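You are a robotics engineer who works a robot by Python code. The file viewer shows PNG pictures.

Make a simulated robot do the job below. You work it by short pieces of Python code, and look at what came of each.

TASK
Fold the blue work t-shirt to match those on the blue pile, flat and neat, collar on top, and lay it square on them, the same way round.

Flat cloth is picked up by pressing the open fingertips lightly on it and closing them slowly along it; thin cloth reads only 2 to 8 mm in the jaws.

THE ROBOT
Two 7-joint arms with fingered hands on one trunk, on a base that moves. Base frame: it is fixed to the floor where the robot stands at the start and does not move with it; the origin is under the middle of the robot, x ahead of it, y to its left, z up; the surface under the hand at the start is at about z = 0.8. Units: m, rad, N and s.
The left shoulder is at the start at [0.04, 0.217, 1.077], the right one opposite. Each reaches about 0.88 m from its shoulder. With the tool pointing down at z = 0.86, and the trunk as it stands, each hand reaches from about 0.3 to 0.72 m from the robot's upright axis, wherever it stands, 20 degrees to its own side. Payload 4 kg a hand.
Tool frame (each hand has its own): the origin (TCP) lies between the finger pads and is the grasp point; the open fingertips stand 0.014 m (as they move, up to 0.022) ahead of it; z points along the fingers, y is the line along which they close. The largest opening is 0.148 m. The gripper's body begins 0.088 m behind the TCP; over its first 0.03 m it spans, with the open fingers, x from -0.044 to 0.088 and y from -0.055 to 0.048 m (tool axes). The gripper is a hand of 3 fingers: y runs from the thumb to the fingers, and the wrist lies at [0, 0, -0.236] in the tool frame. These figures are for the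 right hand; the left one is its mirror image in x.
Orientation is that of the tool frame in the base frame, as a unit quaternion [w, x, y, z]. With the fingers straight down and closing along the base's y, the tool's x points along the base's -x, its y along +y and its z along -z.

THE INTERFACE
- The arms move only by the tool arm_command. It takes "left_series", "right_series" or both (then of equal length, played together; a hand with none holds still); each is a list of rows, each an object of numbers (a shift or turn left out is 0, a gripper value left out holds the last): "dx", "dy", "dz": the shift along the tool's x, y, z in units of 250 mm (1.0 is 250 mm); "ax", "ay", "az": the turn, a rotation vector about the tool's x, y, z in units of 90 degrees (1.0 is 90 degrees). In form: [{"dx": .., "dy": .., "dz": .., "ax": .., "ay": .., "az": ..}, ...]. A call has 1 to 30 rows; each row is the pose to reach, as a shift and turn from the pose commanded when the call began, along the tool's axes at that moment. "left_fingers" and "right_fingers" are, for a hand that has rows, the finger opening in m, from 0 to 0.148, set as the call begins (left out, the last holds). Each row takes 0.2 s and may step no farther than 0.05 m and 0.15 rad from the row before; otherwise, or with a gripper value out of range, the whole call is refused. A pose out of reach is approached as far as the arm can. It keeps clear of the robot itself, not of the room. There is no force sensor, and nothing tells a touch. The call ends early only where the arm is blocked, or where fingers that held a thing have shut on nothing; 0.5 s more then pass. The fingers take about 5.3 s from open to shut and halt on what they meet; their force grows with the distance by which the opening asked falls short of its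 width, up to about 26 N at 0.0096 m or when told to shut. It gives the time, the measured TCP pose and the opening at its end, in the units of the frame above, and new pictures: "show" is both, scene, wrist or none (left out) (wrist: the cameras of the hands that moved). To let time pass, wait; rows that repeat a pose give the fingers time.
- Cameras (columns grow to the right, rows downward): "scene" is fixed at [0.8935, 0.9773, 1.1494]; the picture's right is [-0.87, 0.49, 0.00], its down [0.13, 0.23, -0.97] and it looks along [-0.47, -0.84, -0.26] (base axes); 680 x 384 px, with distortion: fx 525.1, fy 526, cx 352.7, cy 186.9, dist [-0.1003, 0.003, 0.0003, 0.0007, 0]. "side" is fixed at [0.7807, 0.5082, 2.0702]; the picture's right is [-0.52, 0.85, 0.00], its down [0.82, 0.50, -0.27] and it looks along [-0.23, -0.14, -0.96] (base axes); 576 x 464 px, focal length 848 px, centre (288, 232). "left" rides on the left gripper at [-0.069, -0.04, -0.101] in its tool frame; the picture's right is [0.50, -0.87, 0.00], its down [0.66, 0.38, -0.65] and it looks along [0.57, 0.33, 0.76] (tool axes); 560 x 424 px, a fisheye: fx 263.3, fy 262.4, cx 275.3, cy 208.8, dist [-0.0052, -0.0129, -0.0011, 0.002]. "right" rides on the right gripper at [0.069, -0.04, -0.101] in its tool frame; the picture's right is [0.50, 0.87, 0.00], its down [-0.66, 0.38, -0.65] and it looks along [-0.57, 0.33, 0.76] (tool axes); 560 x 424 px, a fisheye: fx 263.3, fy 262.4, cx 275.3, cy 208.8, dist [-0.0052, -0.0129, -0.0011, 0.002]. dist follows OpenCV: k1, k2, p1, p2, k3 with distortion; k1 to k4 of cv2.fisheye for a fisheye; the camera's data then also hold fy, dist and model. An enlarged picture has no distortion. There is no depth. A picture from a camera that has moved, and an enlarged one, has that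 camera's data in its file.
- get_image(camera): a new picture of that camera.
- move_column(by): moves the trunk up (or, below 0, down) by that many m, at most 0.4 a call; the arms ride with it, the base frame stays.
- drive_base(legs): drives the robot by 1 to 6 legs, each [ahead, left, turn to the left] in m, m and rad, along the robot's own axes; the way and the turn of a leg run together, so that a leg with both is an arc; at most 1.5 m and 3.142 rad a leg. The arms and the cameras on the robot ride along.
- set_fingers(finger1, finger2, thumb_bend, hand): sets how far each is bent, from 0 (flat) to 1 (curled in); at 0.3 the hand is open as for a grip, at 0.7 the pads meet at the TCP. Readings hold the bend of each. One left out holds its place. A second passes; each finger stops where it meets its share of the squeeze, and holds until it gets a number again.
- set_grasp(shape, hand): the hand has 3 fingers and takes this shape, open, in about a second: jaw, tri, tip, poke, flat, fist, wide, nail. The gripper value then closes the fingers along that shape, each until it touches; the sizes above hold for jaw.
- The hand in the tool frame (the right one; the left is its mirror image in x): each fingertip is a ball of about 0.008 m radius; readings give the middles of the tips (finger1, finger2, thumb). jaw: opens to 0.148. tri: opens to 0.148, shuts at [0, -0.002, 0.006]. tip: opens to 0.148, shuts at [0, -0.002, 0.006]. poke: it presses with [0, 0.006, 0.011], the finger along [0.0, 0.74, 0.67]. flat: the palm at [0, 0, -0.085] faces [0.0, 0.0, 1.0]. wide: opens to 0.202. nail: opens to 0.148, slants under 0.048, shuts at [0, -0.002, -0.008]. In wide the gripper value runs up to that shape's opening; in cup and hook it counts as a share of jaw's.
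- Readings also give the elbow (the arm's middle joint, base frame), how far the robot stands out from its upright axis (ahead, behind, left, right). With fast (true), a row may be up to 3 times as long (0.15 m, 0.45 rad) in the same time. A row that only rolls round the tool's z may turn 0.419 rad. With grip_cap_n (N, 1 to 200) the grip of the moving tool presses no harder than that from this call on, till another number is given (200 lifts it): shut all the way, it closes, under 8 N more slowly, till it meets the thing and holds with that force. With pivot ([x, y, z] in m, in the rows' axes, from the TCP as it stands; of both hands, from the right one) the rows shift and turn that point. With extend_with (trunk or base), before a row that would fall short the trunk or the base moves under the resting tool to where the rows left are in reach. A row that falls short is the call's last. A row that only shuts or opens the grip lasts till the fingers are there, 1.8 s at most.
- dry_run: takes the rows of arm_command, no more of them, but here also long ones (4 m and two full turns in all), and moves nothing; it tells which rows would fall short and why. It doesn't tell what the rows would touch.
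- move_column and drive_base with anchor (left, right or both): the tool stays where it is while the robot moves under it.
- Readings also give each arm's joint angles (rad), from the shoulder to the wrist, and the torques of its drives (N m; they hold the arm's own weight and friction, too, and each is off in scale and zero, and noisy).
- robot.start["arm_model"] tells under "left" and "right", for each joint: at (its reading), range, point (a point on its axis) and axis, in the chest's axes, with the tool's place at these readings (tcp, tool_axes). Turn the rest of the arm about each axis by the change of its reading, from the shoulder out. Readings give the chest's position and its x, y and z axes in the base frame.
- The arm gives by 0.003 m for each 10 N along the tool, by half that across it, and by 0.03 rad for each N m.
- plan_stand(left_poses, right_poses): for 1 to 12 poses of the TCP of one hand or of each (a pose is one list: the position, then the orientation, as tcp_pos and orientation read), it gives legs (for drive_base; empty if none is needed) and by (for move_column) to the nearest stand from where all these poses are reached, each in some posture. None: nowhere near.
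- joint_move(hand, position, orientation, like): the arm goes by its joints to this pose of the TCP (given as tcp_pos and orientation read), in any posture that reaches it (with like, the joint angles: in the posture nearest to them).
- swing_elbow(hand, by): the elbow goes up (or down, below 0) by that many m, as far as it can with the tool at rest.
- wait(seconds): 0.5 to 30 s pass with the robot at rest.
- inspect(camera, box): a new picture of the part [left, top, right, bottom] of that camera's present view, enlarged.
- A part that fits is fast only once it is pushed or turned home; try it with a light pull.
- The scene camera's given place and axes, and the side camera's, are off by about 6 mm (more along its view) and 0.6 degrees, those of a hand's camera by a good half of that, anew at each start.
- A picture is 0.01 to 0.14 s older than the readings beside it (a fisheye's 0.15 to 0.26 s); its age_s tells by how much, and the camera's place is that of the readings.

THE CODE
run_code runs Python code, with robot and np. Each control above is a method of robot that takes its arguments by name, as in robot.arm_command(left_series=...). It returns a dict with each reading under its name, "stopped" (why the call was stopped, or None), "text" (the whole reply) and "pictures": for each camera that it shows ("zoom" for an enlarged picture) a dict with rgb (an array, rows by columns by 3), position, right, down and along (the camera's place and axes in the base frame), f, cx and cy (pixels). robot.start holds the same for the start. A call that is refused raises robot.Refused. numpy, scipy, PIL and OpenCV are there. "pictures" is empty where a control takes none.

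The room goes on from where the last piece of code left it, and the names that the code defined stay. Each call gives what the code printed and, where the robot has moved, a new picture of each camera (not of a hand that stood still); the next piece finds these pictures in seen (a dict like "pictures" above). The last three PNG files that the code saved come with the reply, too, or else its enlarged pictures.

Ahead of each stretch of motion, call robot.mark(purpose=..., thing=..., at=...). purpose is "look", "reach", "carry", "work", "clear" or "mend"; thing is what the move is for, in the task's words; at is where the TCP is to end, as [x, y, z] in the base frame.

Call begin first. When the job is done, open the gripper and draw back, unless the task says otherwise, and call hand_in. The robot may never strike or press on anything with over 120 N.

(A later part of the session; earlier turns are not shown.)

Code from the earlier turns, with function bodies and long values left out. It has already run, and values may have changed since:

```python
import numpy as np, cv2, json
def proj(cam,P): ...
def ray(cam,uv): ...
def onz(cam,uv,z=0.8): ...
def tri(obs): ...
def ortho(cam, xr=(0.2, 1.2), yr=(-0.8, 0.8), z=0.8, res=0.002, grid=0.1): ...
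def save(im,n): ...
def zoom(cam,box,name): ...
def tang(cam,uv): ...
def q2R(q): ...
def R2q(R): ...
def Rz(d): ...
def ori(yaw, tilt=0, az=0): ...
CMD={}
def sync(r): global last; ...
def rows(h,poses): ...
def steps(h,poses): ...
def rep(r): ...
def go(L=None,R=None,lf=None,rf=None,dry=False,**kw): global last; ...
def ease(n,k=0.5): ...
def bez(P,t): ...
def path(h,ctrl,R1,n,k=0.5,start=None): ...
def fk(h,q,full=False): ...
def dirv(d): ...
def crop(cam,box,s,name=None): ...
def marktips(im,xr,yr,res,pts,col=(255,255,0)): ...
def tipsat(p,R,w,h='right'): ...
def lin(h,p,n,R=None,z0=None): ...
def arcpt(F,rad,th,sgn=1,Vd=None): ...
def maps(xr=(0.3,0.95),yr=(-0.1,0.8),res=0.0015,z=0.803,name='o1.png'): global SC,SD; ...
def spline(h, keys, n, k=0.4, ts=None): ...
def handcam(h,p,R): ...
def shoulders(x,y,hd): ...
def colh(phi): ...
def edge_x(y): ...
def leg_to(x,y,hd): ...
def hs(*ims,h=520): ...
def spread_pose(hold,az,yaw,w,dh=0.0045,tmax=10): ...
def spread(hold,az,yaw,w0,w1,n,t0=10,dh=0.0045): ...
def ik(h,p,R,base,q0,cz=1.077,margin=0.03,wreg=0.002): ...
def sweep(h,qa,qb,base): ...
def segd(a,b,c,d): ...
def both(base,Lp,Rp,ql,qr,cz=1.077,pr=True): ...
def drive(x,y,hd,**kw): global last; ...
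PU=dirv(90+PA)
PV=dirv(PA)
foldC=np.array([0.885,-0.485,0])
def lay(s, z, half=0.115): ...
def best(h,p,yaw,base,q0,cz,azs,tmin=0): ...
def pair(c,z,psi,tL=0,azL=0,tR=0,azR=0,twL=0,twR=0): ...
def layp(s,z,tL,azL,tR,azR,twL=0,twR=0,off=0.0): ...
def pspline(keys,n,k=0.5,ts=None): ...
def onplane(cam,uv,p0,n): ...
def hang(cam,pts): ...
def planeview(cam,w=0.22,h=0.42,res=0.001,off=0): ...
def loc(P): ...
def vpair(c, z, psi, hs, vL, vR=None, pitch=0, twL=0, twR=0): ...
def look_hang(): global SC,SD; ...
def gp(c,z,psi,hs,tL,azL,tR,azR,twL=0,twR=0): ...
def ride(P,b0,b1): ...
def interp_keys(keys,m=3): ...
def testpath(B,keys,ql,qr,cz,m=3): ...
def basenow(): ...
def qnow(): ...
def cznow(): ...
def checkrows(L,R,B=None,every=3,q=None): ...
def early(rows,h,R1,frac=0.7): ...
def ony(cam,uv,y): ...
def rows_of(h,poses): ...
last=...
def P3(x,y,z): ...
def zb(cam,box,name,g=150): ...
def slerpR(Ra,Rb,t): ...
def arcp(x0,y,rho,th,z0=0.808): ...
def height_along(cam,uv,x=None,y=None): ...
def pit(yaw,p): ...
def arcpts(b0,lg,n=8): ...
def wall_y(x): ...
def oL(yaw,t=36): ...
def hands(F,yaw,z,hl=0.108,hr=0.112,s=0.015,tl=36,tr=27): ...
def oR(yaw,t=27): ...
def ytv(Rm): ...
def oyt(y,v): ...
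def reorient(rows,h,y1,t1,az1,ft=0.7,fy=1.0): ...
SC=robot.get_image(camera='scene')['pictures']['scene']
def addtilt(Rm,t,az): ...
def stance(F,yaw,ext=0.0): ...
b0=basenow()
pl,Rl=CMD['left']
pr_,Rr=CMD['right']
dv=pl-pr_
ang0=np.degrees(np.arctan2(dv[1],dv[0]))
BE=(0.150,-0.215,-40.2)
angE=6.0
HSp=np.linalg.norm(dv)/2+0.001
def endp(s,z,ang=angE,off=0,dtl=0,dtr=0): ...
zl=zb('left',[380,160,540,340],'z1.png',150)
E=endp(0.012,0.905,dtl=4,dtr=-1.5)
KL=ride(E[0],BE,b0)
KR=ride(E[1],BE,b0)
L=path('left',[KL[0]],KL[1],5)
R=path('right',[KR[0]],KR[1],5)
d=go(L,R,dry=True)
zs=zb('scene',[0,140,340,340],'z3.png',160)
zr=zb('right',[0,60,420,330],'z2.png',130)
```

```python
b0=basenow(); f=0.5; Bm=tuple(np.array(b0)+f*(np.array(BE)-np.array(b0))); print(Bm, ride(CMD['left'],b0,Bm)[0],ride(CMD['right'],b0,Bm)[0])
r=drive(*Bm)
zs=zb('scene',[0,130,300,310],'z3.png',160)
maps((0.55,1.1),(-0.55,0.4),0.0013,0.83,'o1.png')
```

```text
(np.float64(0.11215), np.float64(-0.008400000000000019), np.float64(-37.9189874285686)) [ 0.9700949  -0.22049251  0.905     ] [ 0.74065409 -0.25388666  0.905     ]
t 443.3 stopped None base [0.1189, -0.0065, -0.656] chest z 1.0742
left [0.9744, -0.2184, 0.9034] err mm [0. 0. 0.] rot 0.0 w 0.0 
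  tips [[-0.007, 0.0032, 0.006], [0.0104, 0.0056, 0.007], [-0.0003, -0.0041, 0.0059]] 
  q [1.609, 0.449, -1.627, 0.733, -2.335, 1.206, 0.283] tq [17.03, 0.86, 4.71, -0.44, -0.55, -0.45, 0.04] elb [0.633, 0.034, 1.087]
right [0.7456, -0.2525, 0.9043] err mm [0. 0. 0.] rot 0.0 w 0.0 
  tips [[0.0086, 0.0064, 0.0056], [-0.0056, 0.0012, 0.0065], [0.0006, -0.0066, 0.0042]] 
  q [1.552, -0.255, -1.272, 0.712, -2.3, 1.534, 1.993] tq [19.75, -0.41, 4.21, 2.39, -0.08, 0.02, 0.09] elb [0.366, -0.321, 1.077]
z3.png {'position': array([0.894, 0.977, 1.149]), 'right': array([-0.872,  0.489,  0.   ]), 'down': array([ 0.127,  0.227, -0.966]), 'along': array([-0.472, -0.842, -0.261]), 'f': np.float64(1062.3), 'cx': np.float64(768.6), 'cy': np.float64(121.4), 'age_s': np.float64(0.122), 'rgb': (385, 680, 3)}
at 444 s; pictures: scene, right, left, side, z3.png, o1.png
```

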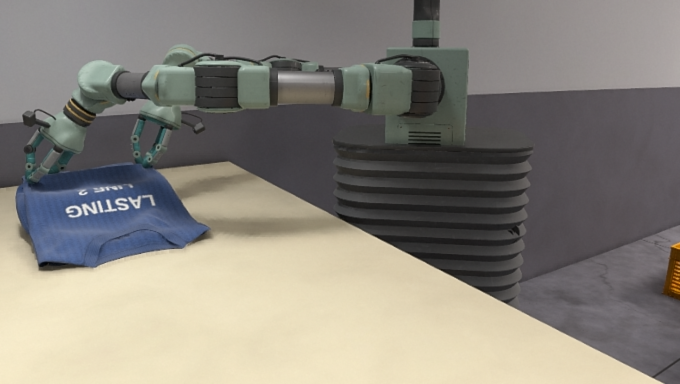

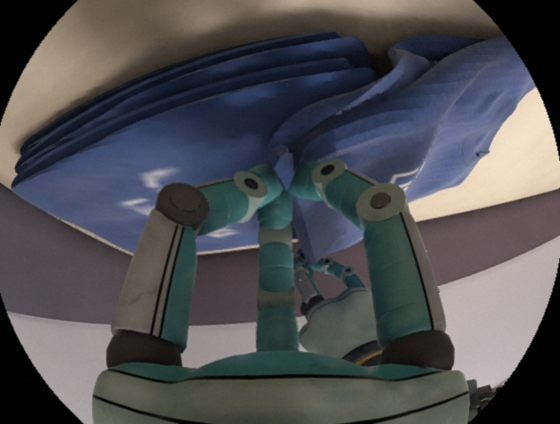

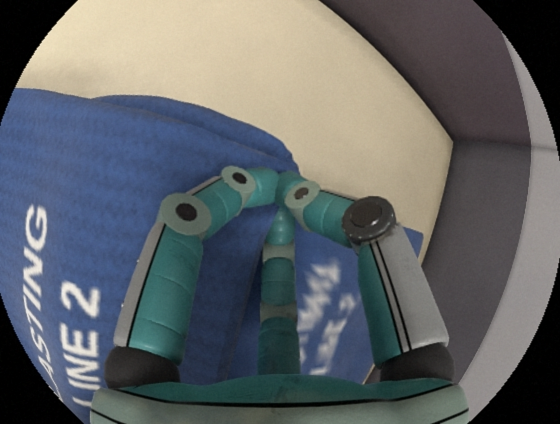

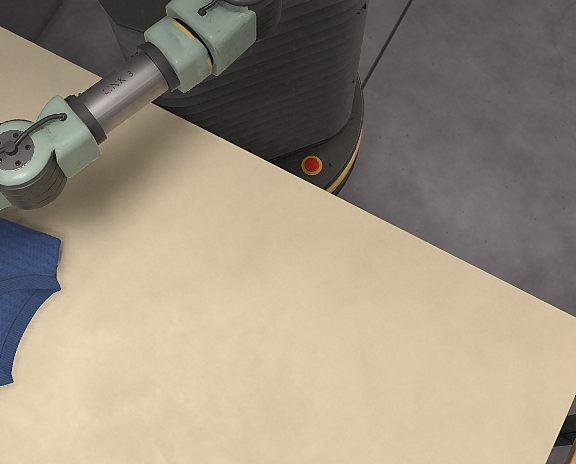

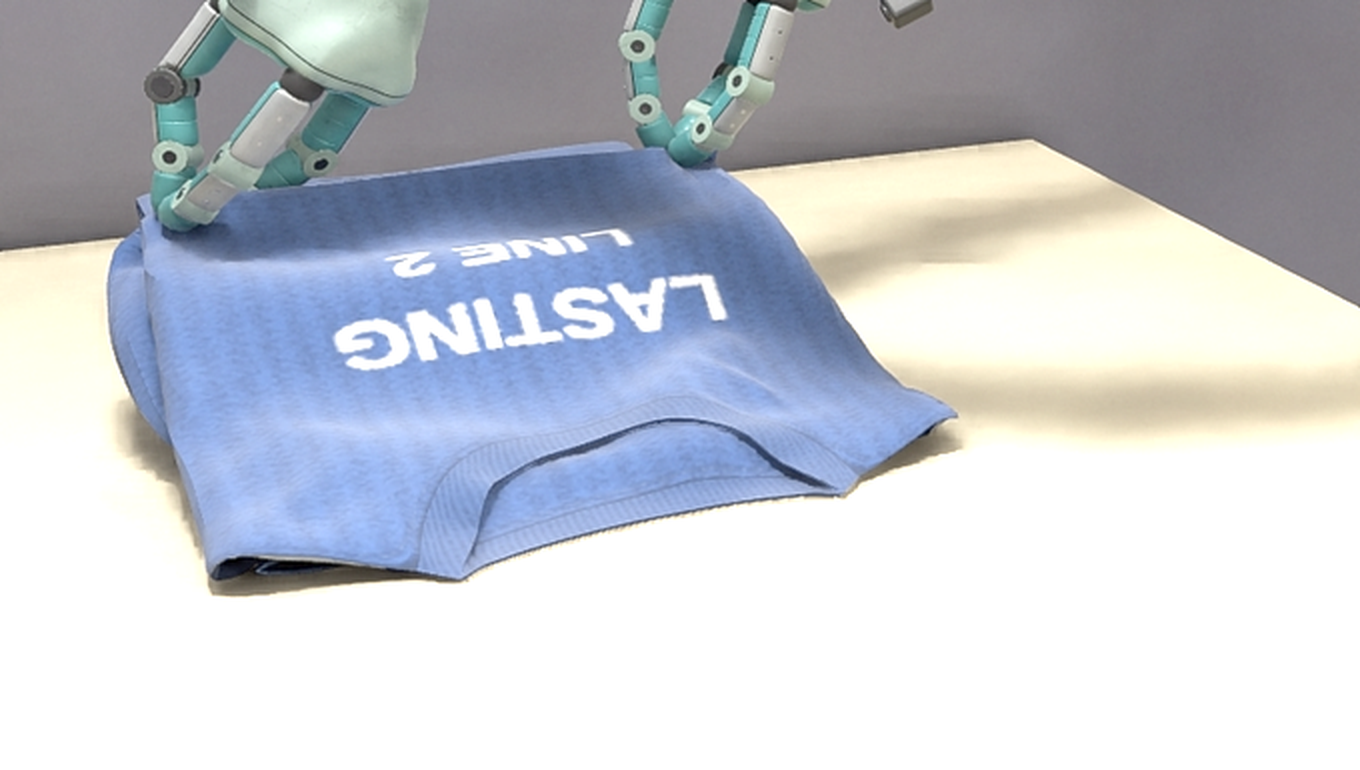

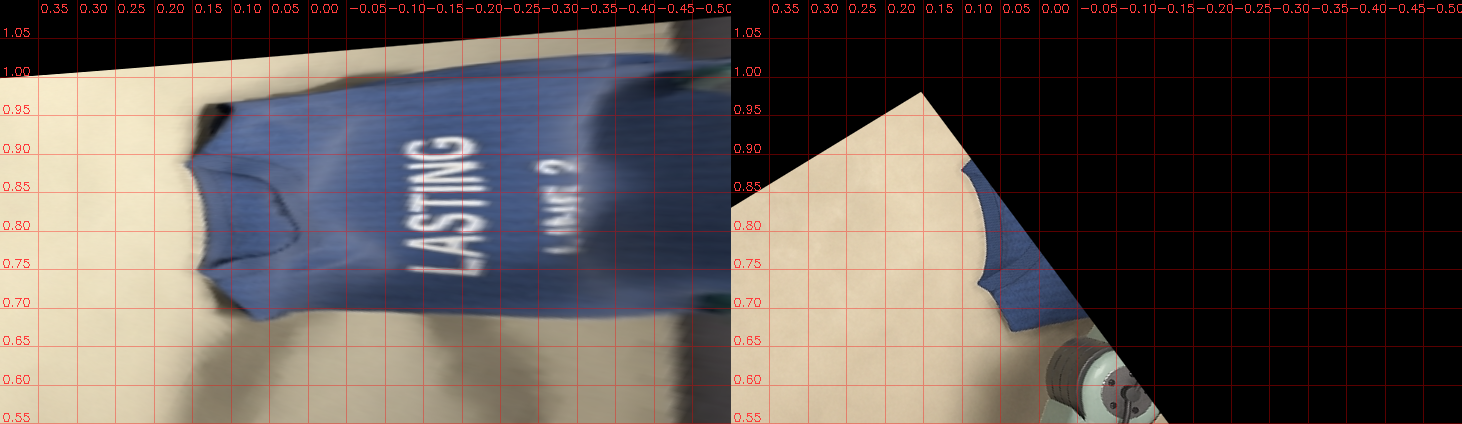

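```python
zr=zb('right',[280,10,500,170],'z2.png',110)
PLc=robot.get_image(camera='left')['pictures']['left']; PRc=robot.get_image(camera='right')['pictures']['right']
print('far fold',onz(PLc,(421,232),0.857),'near fold',onz(PRc,(12,186),0.857),'near sh',onz(PRc,(350,68),0.852))
print('table corner',onz(PLc,(455,141),0.801),'wall',onz(PLc,(422,255),0.801),onz(PLc,(368,378),0.801),onz(PRc,(45,222),0.801),onz(PRc,(120,254),0.801))
zl=zb('left',[330,120,490,300],'z1.png',150)
```

```text
z2.png {'position': array([ 0.63 , -0.254,  0.962]), 'right': array([0.033, 0.993, 0.117]), 'down': array([ 0.401, -0.12 ,  0.908]), 'along': array([ 0.916,  0.016, -0.402]), 'f': np.float64(263.4), 'cx': np.float64(-5.0), 'cy': np.float64(564.7), 'age_s': np.float64(0.198), 'rgb': (560, 560, 3)}
far fold [ 1.01579463 -0.46619963  0.857     ] near fold [ 0.74723055 -0.48417407  0.857     ] near sh [ 0.71104347 -0.20461815  0.852     ]
table corner [ 1.2450877  -0.62438417  0.801     ] wall [ 0.99870998 -0.61766893  0.801     ] [ 0.72265859 -0.6495223   0.801     ] [ 0.93232739 -0.6574181   0.801     ] [ 1.15031005 -0.61902628  0.801     ]
z1.png {'position': array([ 0.966, -0.15 ,  1.014]), 'right': array([ 0.378, -0.781,  0.497]), 'down': array([-0.926, -0.332,  0.182]), 'along': array([ 0.022, -0.529, -0.848]), 'f': np.float64(578.2), 'cx': np.float64(-114.5), 'cy': np.float64(275.6), 'age_s': np.float64(0.201), 'rgb': (560, 560, 3)}
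at 444 s; pictures: z2.png, z1.png
```

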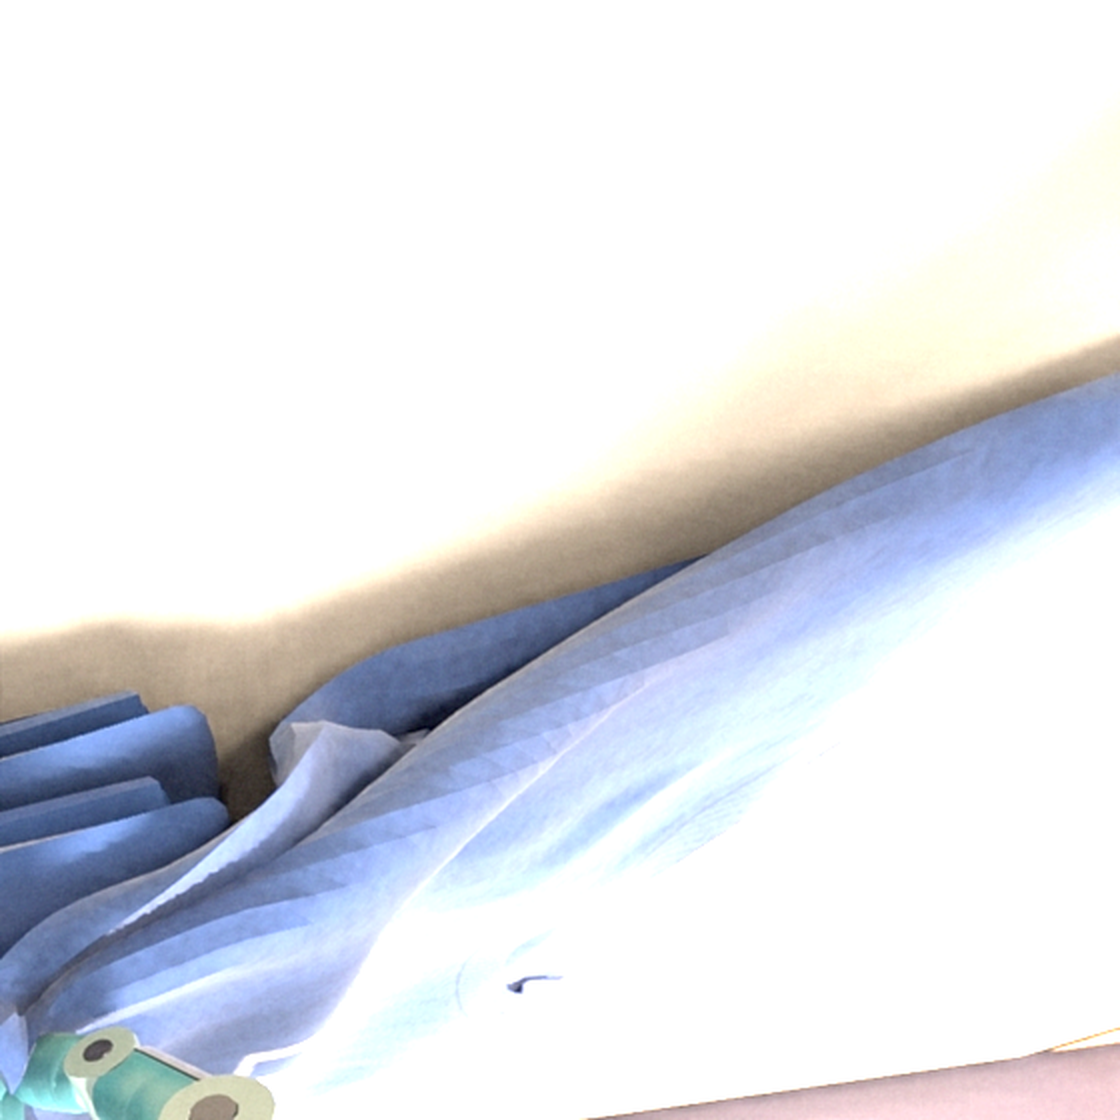

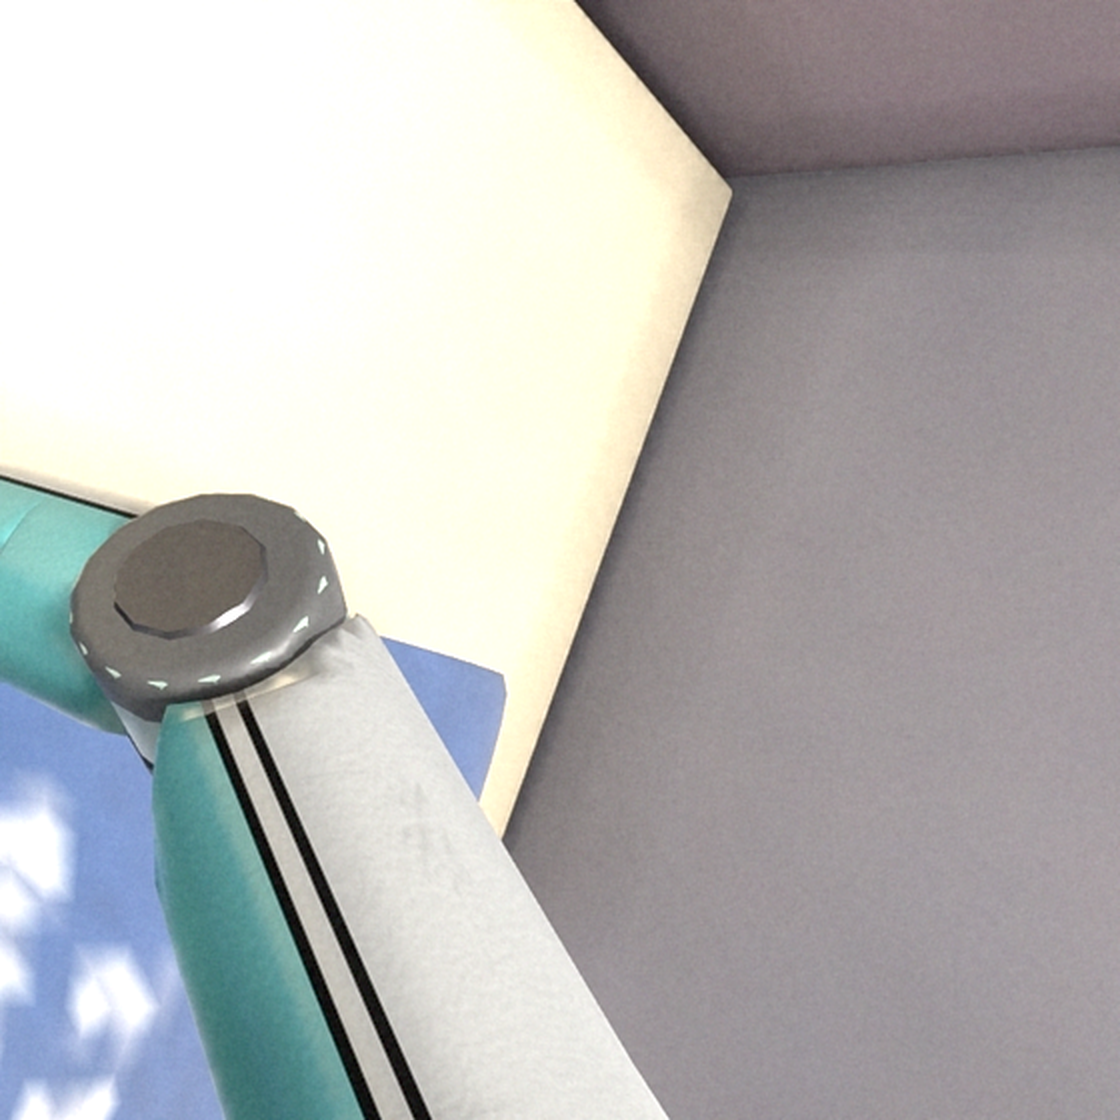

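```python
b0=basenow(); hc=((CMD['left'][0]+CMD['right'][0])/2,np.eye(3))
hd=-39.6; tgt=foldC+PU*0.032
c=ride(hc,b0,(0,0,hd))[0]; B2=(tgt[0]-c[0],tgt[1]-c[1],hd); print(B2, edge_x(B2[1])-colh(hd-3.2)-B2[0], ride((np.array(last['right_elbow']),np.eye(3)),b0,B2)[0])
r=drive(*B2)
zs=zb('scene',[0,130,220,255],'z3.png',160)
zl=zb('left',[170,90,390,310],'z1.png',150)
zr=zb('right',[170,20,450,280],'z2.png',120)
```

```text
(np.float64(0.14850398998656134), np.float64(-0.1983853626875124), -39.6) 0.025127754694585752 [ 0.38439883 -0.52137496  1.077     ]
t 446.0 stopped None base [0.1483, -0.1973, -0.682] chest z 1.0742
left [1.0003, -0.4289, 0.904] err mm [0. 0. 0.] rot 0.0 w 0.0 
  tips [[-0.0064, 0.0025, 0.0062], [0.0104, 0.0056, 0.007], [-0.0003, -0.0041, 0.0059]] 
  q [1.609, 0.45, -1.627, 0.738, -2.339, 1.206, 0.288] tq [16.72, -0.03, 5.69, -1.26, -0.3, -0.57, -0.05] elb [0.667, -0.168, 1.087]
right [0.7709, -0.4562, 0.9044] err mm [0. 0. 0.] rot 0.0 w 0.0 
  tips [[0.0086, 0.0064, 0.0056], [-0.0056, 0.0012, 0.0065], [0.0006, -0.0066, 0.0042]] 
  q [1.552, -0.257, -1.274, 0.712, -2.302, 1.534, 1.995] tq [19.83, -0.16, 4.48, 1.83, 0.08, -0.1, 0.0] elb [0.389, -0.515, 1.077]
z3.png {'position': array([0.894, 0.977, 1.149]), 'right': array([-0.872,  0.489,  0.   ]), 'down': array([ 0.127,  0.227, -0.966]), 'along': array([-0.472, -0.842, -0.261]), 'f': np.float64(1495.1), 'cx': np.float64(1060.3), 'cy': np.float64(175.8), 'age_s': np.float64(0.136), 'rgb': (385, 680, 3)}
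z1.png {'position': array([ 0.994, -0.363,  1.014]), 'right': array([ 0.354, -0.792,  0.497]), 'down': array([-0.935, -0.304,  0.182]), 'along': array([ 0.007, -0.529, -0.848]), 'f': np.float64(580.0), 'cx': np.float64(266.2), 'cy': np.float64(305.5), 'age_s': np.float64(0.181), 'rgb': (560, 560, 3)}
z2.png {'position': array([ 0.656, -0.456,  0.961]), 'right': array([0.063, 0.991, 0.117]), 'down': array([ 0.397, -0.132,  0.908]), 'along': array([ 0.916, -0.011, -0.402]), 'f': np.float64(354.9), 'cx': np.float64(188.8), 'cy': np.float64(422.0), 'age_s': np.float64(0.211), 'rgb': (560, 560, 3)}
at 446 s; pictures: scene, right, left, side, z3.png, z1.png, z2.png
```

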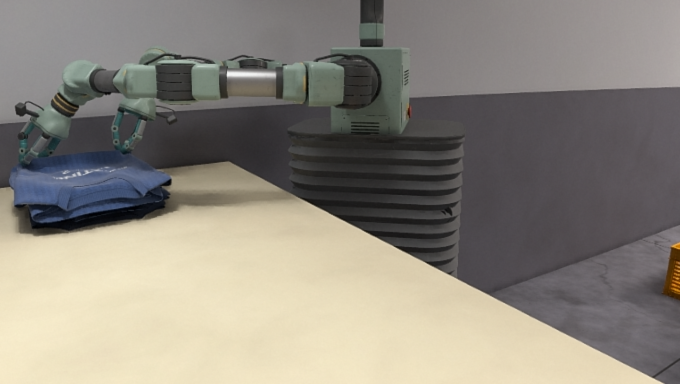

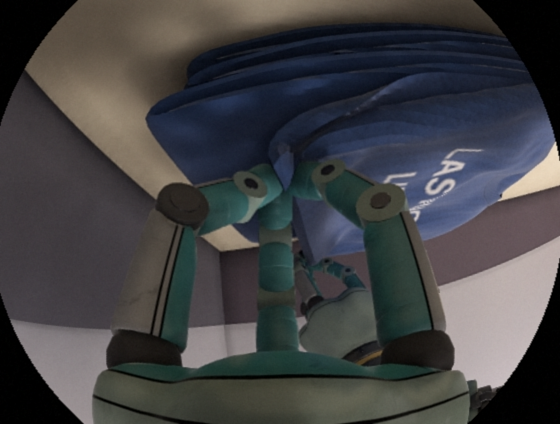

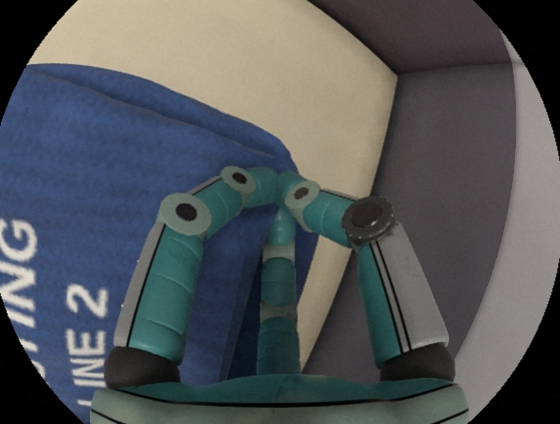

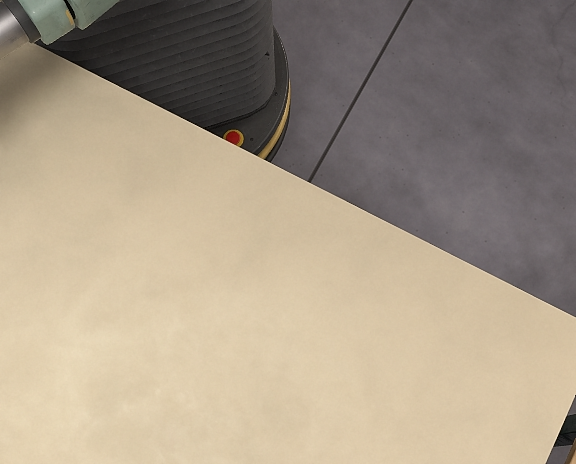

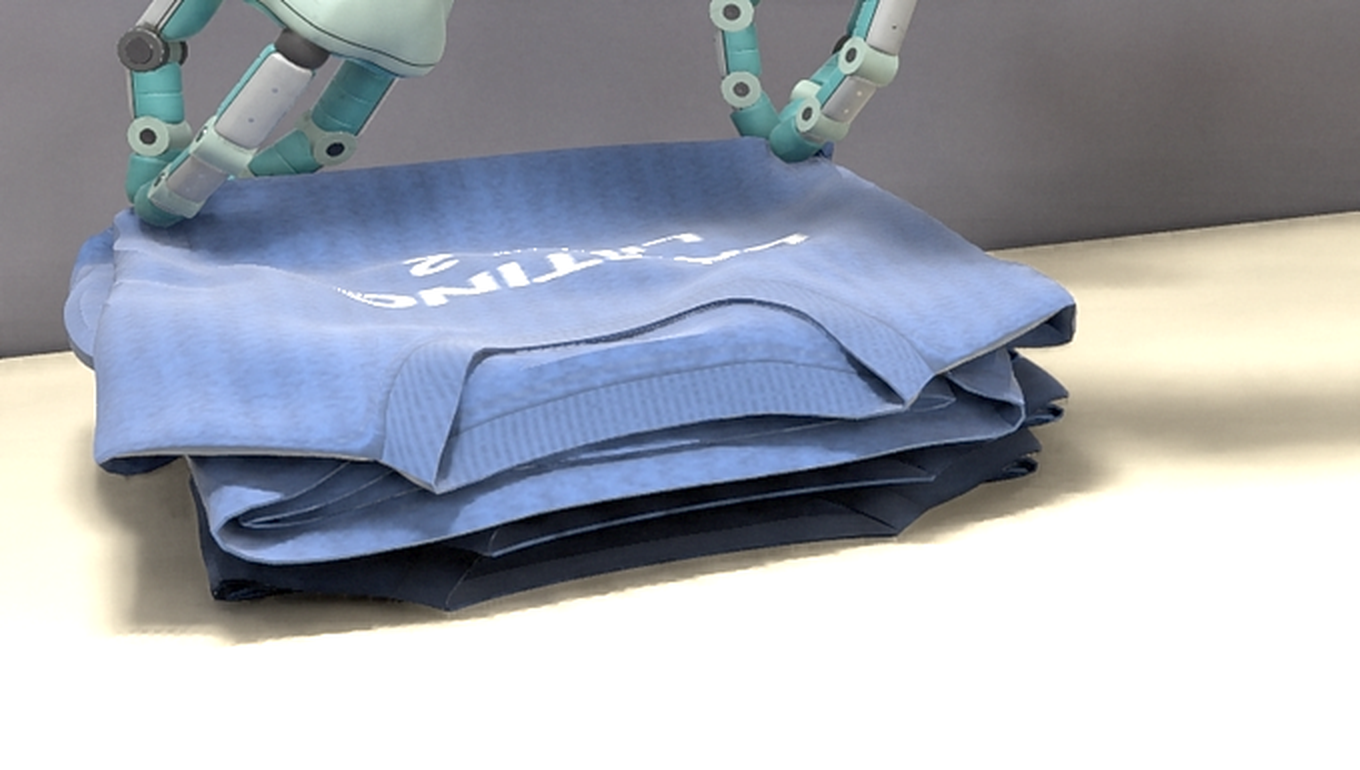

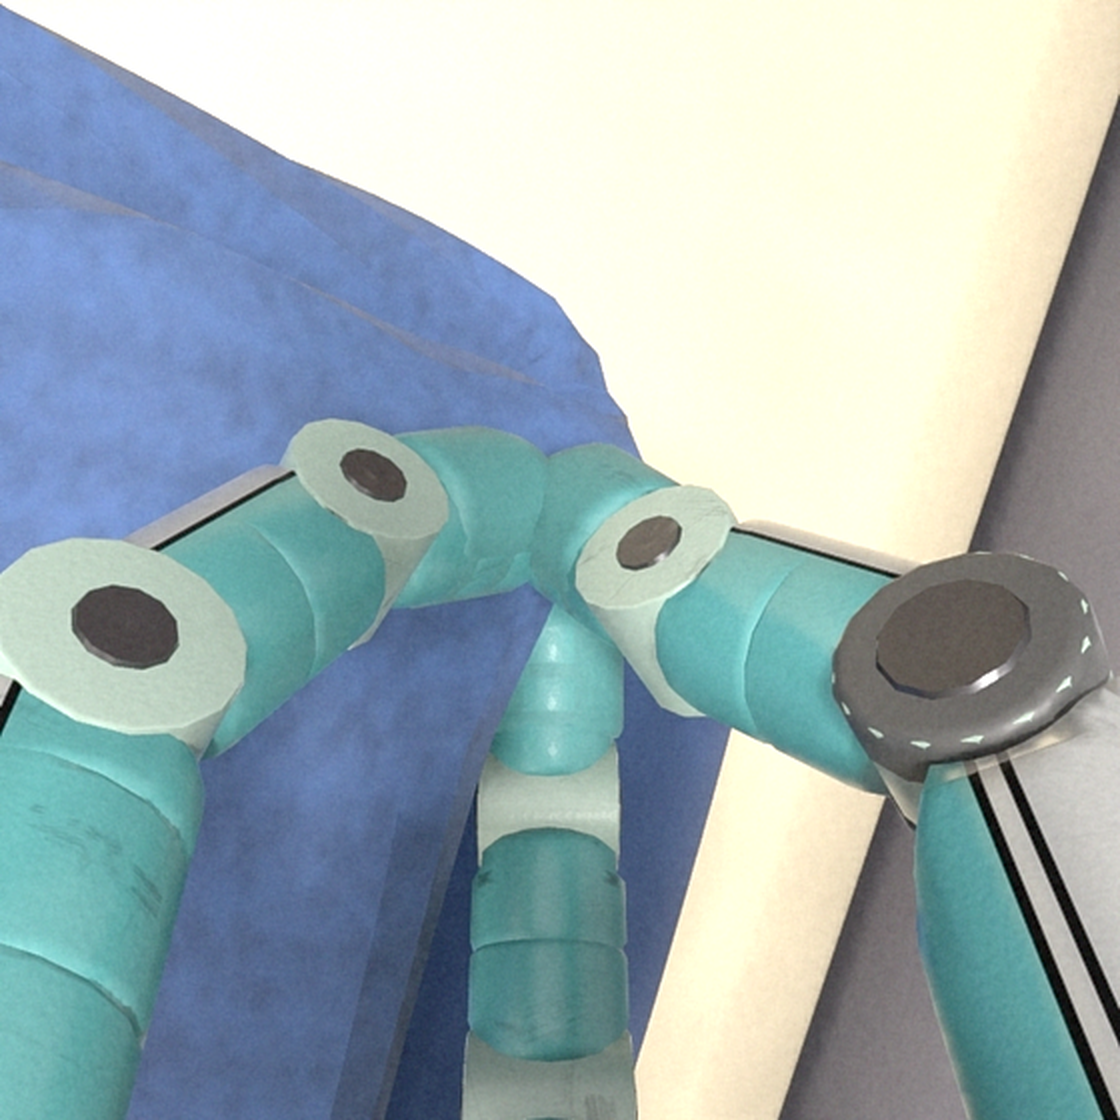

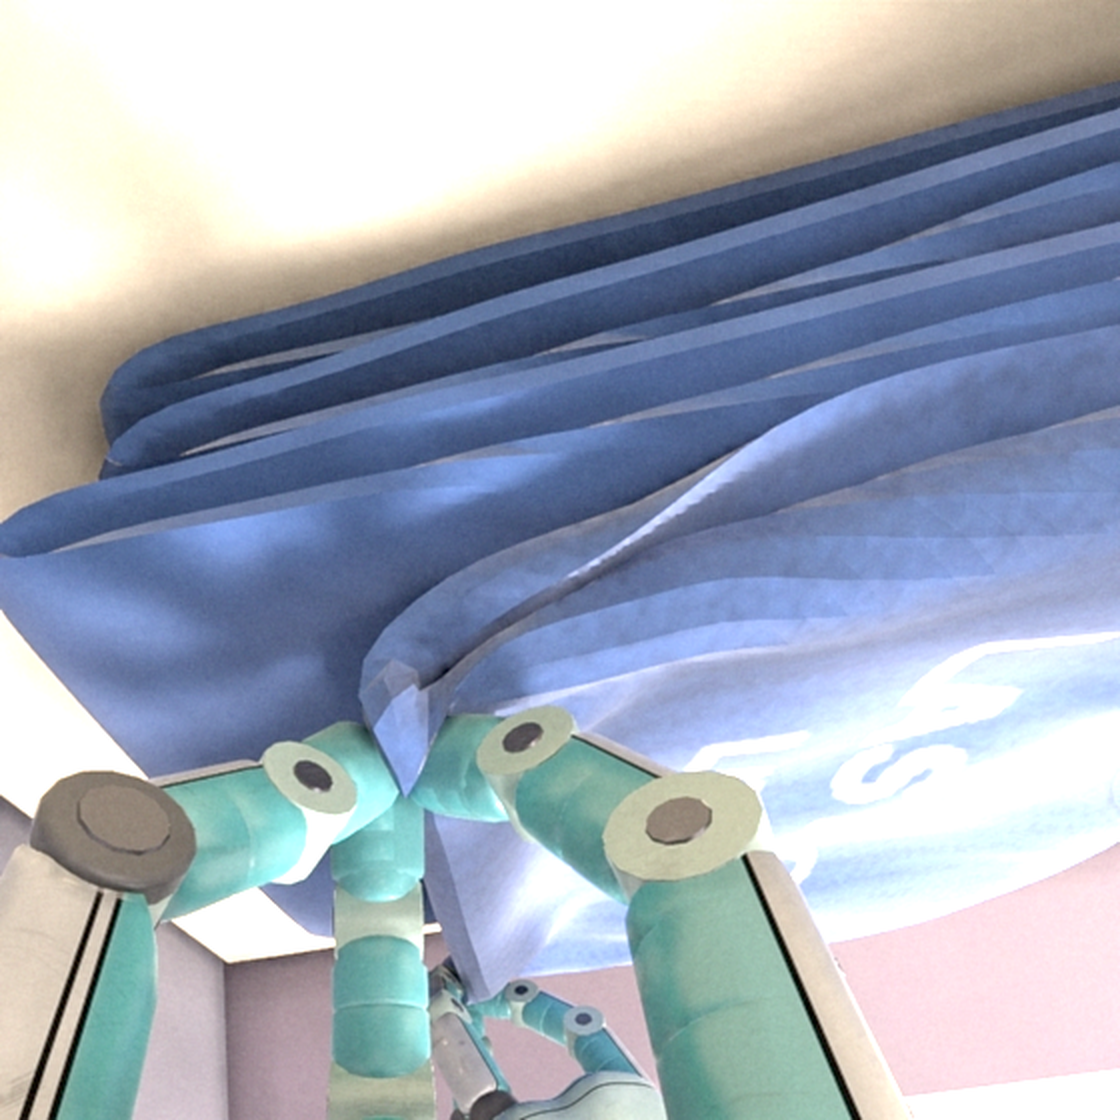

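```python
def pf(p): d=np.array(p)-foldC; return np.array([d@PV,d@PU,p[2]]).round(3)
def ats(cam,uv,s):
    o=np.array(cam['position']); q=onz(cam,uv,0.8); d=q-o; t=(s-(o-foldC)@PU)/(d@PU); return pf(o+t*d)
print('hands',pf(CMD['left'][0]),pf(CMD['right'][0]))
print('pile',[pf(np.array(p)) for p in ((0.985,-0.187,0.844),(0.982,-0.158,0.85),(1.016,-0.466,0.857),(0.713,-0.192,0.852),(0.771,-0.145,0.839),(0.747,-0.484,0.857))])
for nm,uv,s in (('far sh',(97,460),0.345),('far tip',(438,490),0.37),('near tip',(907,405),0.37),('near sh',(1075,305),0.34),('far bulge',(65,310),0.13),('hem far',(205,530),0.35),('hem near',(1025,420),0.35),('pile bottom far sh',(215,597),0.32),('pile bottom near sh',(1036,465),0.31),('pile b far tip',(448,609),0.35),('pile b near tip',(898,535),0.35),('pile m far tip',(494,556),0.35),('pile m near tip',(933,478),0.35)):
    print(nm,ats(zs,(uv[0]/2,uv[1]/2),s))
print('R cam: pile near fold',pf(onz(zr,(0,535/2),0.853)),'near side',pf(onz(zr,(560/2,440/2),0.855)),pf(onz(zr,(1100/2,285/2),0.855)))
print('R cam: packet near side',pf(onz(zr,(860/2,390/2),0.86)),pf(onz(zr,(1100/2,330/2),0.86)))
print('L cam: pile fold edge',pf(onz(zl,(728/2,735/2),0.85)),pf(onz(zl,(637/2,1068/2),0.85)),'packet far side',[pf(onz(zl,(u/2,v/2),0.87)) for u,v in ((0,5),(290,158),(555,298),(628,420))])
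PLc=robot.get_image(camera='left')['pictures']['left']; print([pf(onz(PLc,u,0.865)) for u in ((30,65),(90,68),(170,87))])
```

```text
hands [0.121 0.042 0.904] [-0.11   0.042  0.904]
pile [array([0.136, 0.284, 0.844]), array([0.136, 0.313, 0.85 ]), array([0.132, 0.003, 0.857]), array([-0.135,  0.312,  0.852]), array([-0.072,  0.351,  0.839]), array([-0.137,  0.018,  0.857])]
far sh [0.168 0.345 0.87 ]
far tip [0.079 0.37  0.85 ]
near tip [-0.07   0.37   0.854]
near sh [-0.141  0.34   0.874]
far bulge [0.166 0.13  0.875]
hem far [0.143 0.35  0.844]
hem near [-0.116  0.35   0.835]
pile bottom far sh [0.142 0.32  0.812]
pile bottom near sh [-0.129  0.31   0.805]
pile b far tip [0.079 0.35  0.803]
pile b near tip [-0.067  0.35   0.8  ]
pile m far tip [0.063 0.35  0.818]
pile m near tip [-0.081  0.35   0.819]
R cam: pile near fold [-0.143 -0.014  0.853] near side [-0.136  0.084  0.855] [-0.139  0.164  0.855]
R cam: packet near side [-0.136  0.13   0.86 ] [-0.136  0.164  0.86 ]
L cam: pile fold edge [ 0.097 -0.043  0.85 ] [ 0.03  -0.043  0.85 ] packet far side [array([0.163, 0.102, 0.87 ]), array([0.16 , 0.069, 0.87 ]), array([0.157, 0.028, 0.87 ]), array([0.144, 0.011, 0.87 ])]
[array([0.161, 0.194, 0.865]), array([0.165, 0.152, 0.865]), array([0.166, 0.102, 0.865])]
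at 446 s; pictures: none, as the robot has not moved
```

```python
for h in('left','right'):
    p,Rm=np.array(last[h+'_tcp_pos']),q2R(last[h+'_orientation']); print(h,[(np.array(proj(zs,p+Rm@np.array(t))).ravel()[:2]*2).round(0) for t in last[h+'_fingertips']])
zr2=zb('right',[110,10,290,170],'z2.png',110)
zl2=zb('left',[230,170,400,400],'z1.png',150)
PRc=robot.get_image(camera='right')['pictures']['right']
save(np.clip(PRc['rgb'].astype(float)*1.8,0,255).astype(np.uint8).repeat(2,0).repeat(2,1),'z4.png')
```

```text
left [array([160., 197.]), array([189., 199.]), array([155., 184.])]
right [array([791., 132.]), array([767., 125.]), array([790., 127.])]
z2.png {'position': array([ 0.656, -0.456,  0.961]), 'right': array([0.063, 0.991, 0.117]), 'down': array([ 0.397, -0.132,  0.908]), 'along': array([ 0.916, -0.011, -0.402]), 'f': np.float64(524.7), 'cx': np.float64(522.7), 'cy': np.float64(634.4), 'age_s': np.float64(0.211), 'rgb': (560, 560, 3)}
z1.png {'position': array([ 0.994, -0.363,  1.014]), 'right': array([ 0.354, -0.792,  0.497]), 'down': array([-0.935, -0.304,  0.182]), 'along': array([ 0.007, -0.529, -0.848]), 'f': np.float64(476.9), 'cx': np.float64(174.4), 'cy': np.float64(77.0), 'age_s': np.float64(0.181), 'rgb': (560, 560, 3)}
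at 446 s; pictures: z2.png, z1.png, z4.png
```

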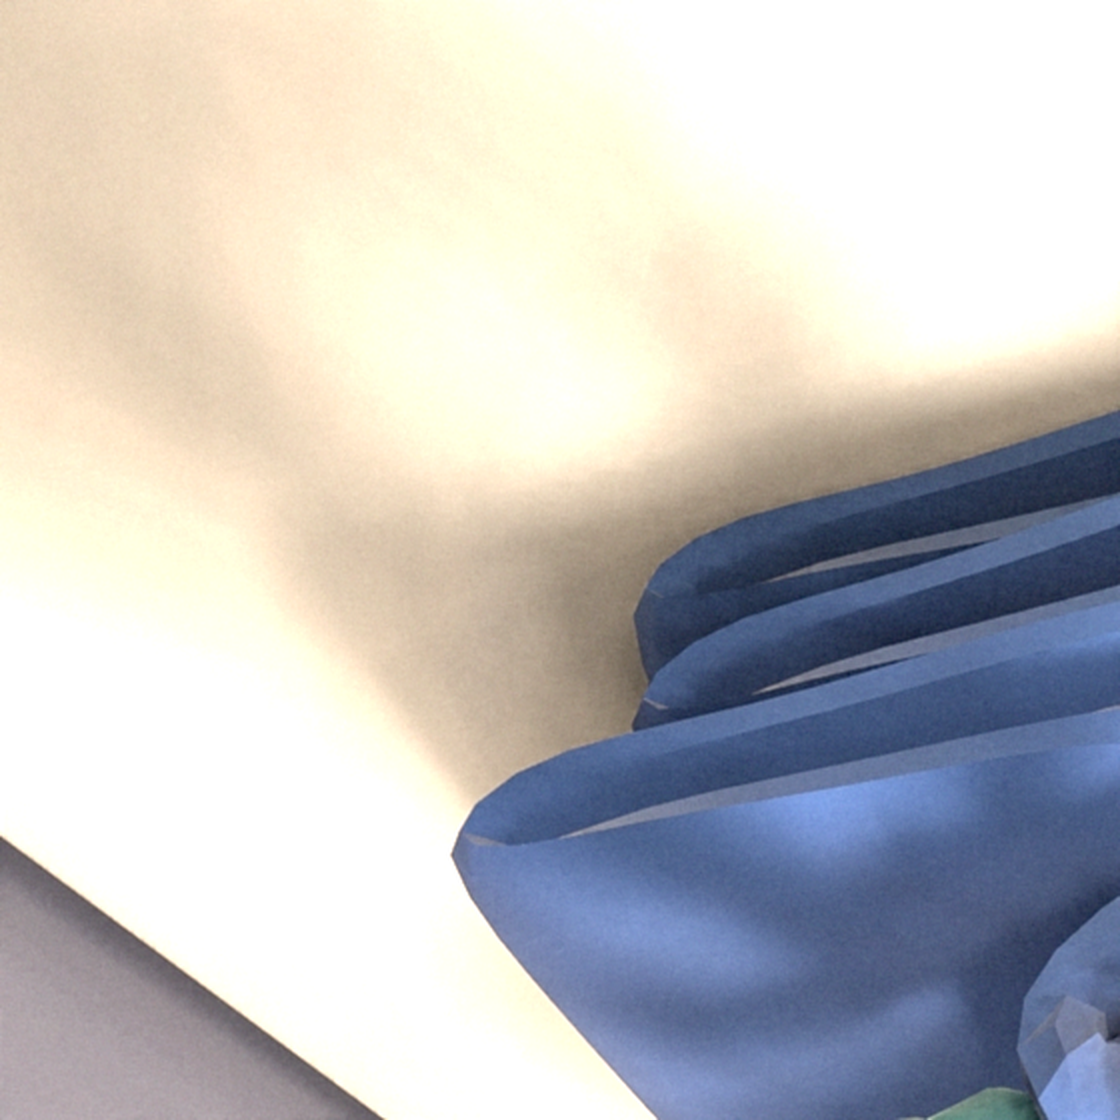

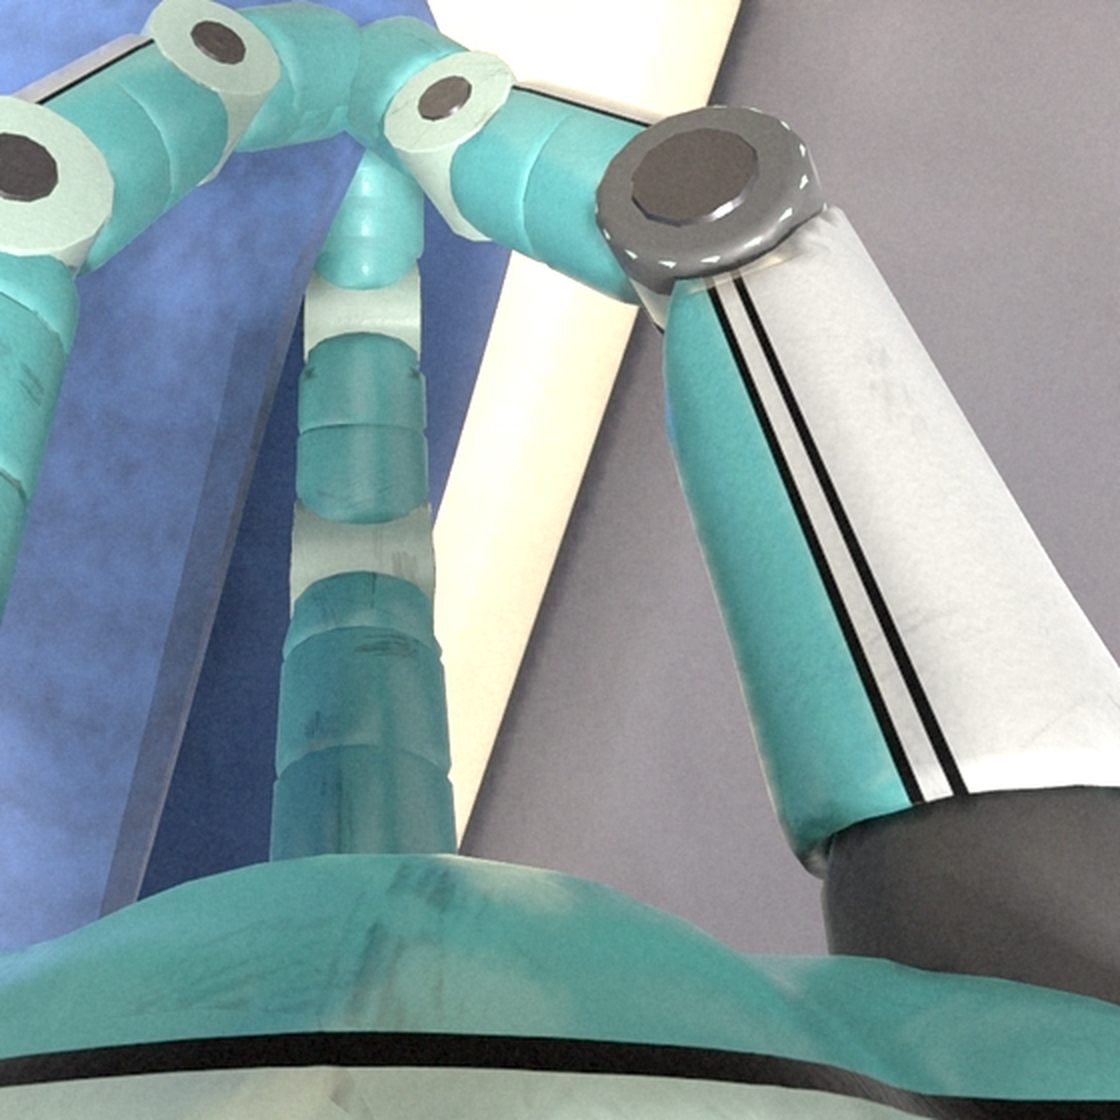

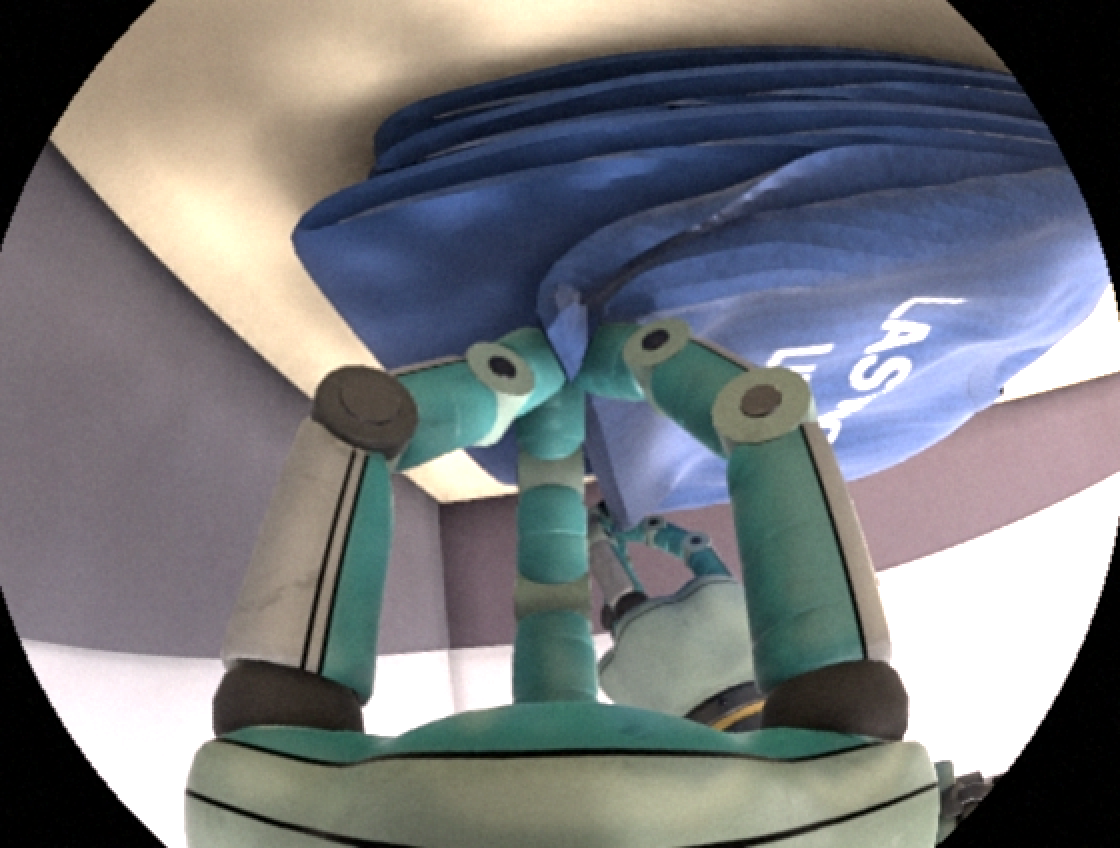

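```python
for nm,uv,zz in (('bottom',(637,605),(0.805,0.812)),('middle',(640,712),(0.822,0.83)),('top',(453,852),(0.84,0.847,0.854))):
    print(nm,[pf(onz(zr2,(uv[0]/2,uv[1]/2),z)) for z in zz])
print('top fold edge R cam',[pf(onz(zr2,(u/2,v/2),0.847)) for u,v in ((470,897),(560,1010),(655,1118))],[pf(onz(PRc,(u/2,v/2),0.847)) for u,v in ((383,367),(465,450),(492,482))])
print('top fold edge L cam',[pf(onz(zl2,(u/2,v/2),0.847)) for u,v in ((512,250),(435,535))])
print('table end',pf(onz(zr2,(0,837/2),0.801)),onz(zr2,(0,837/2),0.801),onz(zr2,(385/2,1118/2),0.801),onz(zl2,(637/2,305/2),0.801),onz(zl2,(458/2,850/2),0.801))
zs2=zb('scene',[100,165,180,225],'z3.png',130)
zs3=zb('scene',[5,175,85,235],'z4.png',130)
```

```text
bottom [array([-0.133, -0.003,  0.805]), array([-0.137, -0.   ,  0.812])]
middle [array([-0.129, -0.004,  0.822]), array([-0.134, -0.001,  0.83 ])]
top [array([-0.129, -0.031,  0.84 ]), array([-0.134, -0.026,  0.847]), array([-0.14 , -0.021,  0.854])]
top fold edge R cam [array([-0.127, -0.029,  0.847]), array([-0.102, -0.032,  0.847]), array([-0.069, -0.035,  0.847])] [array([-0.051, -0.035,  0.847]), array([ 0.058, -0.036,  0.847]), array([ 0.128, -0.039,  0.847])]
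top fold edge L cam [array([ 0.098, -0.046,  0.847]), array([ 0.027, -0.046,  0.847])]
table end [-0.122 -0.127  0.801] [ 0.77944781 -0.62554962  0.801     ] [ 0.87204761 -0.61886242  0.801     ] [ 0.98300664 -0.62245826  0.801     ] [ 0.78882192 -0.63467869  0.801     ]
z3.png {'position': array([0.894, 0.977, 1.149]), 'right': array([-0.872,  0.489,  0.   ]), 'down': array([ 0.127,  0.227, -0.966]), 'along': array([-0.472, -0.842, -0.261]), 'f': np.float64(3287.7), 'cx': np.float64(1699.1), 'cy': np.float64(140.7), 'age_s': np.float64(0.136), 'rgb': (385, 680, 3)}
z4.png {'position': array([0.894, 0.977, 1.149]), 'right': array([-0.872,  0.489,  0.   ]), 'down': array([ 0.127,  0.227, -0.966]), 'along': array([-0.472, -0.842, -0.261]), 'f': np.float64(3208.3), 'cx': np.float64(2300.3), 'cy': np.float64(76.6), 'age_s': np.float64(0.136), 'rgb': (385, 680, 3)}
at 446 s; pictures: z3.png, z4.png
```

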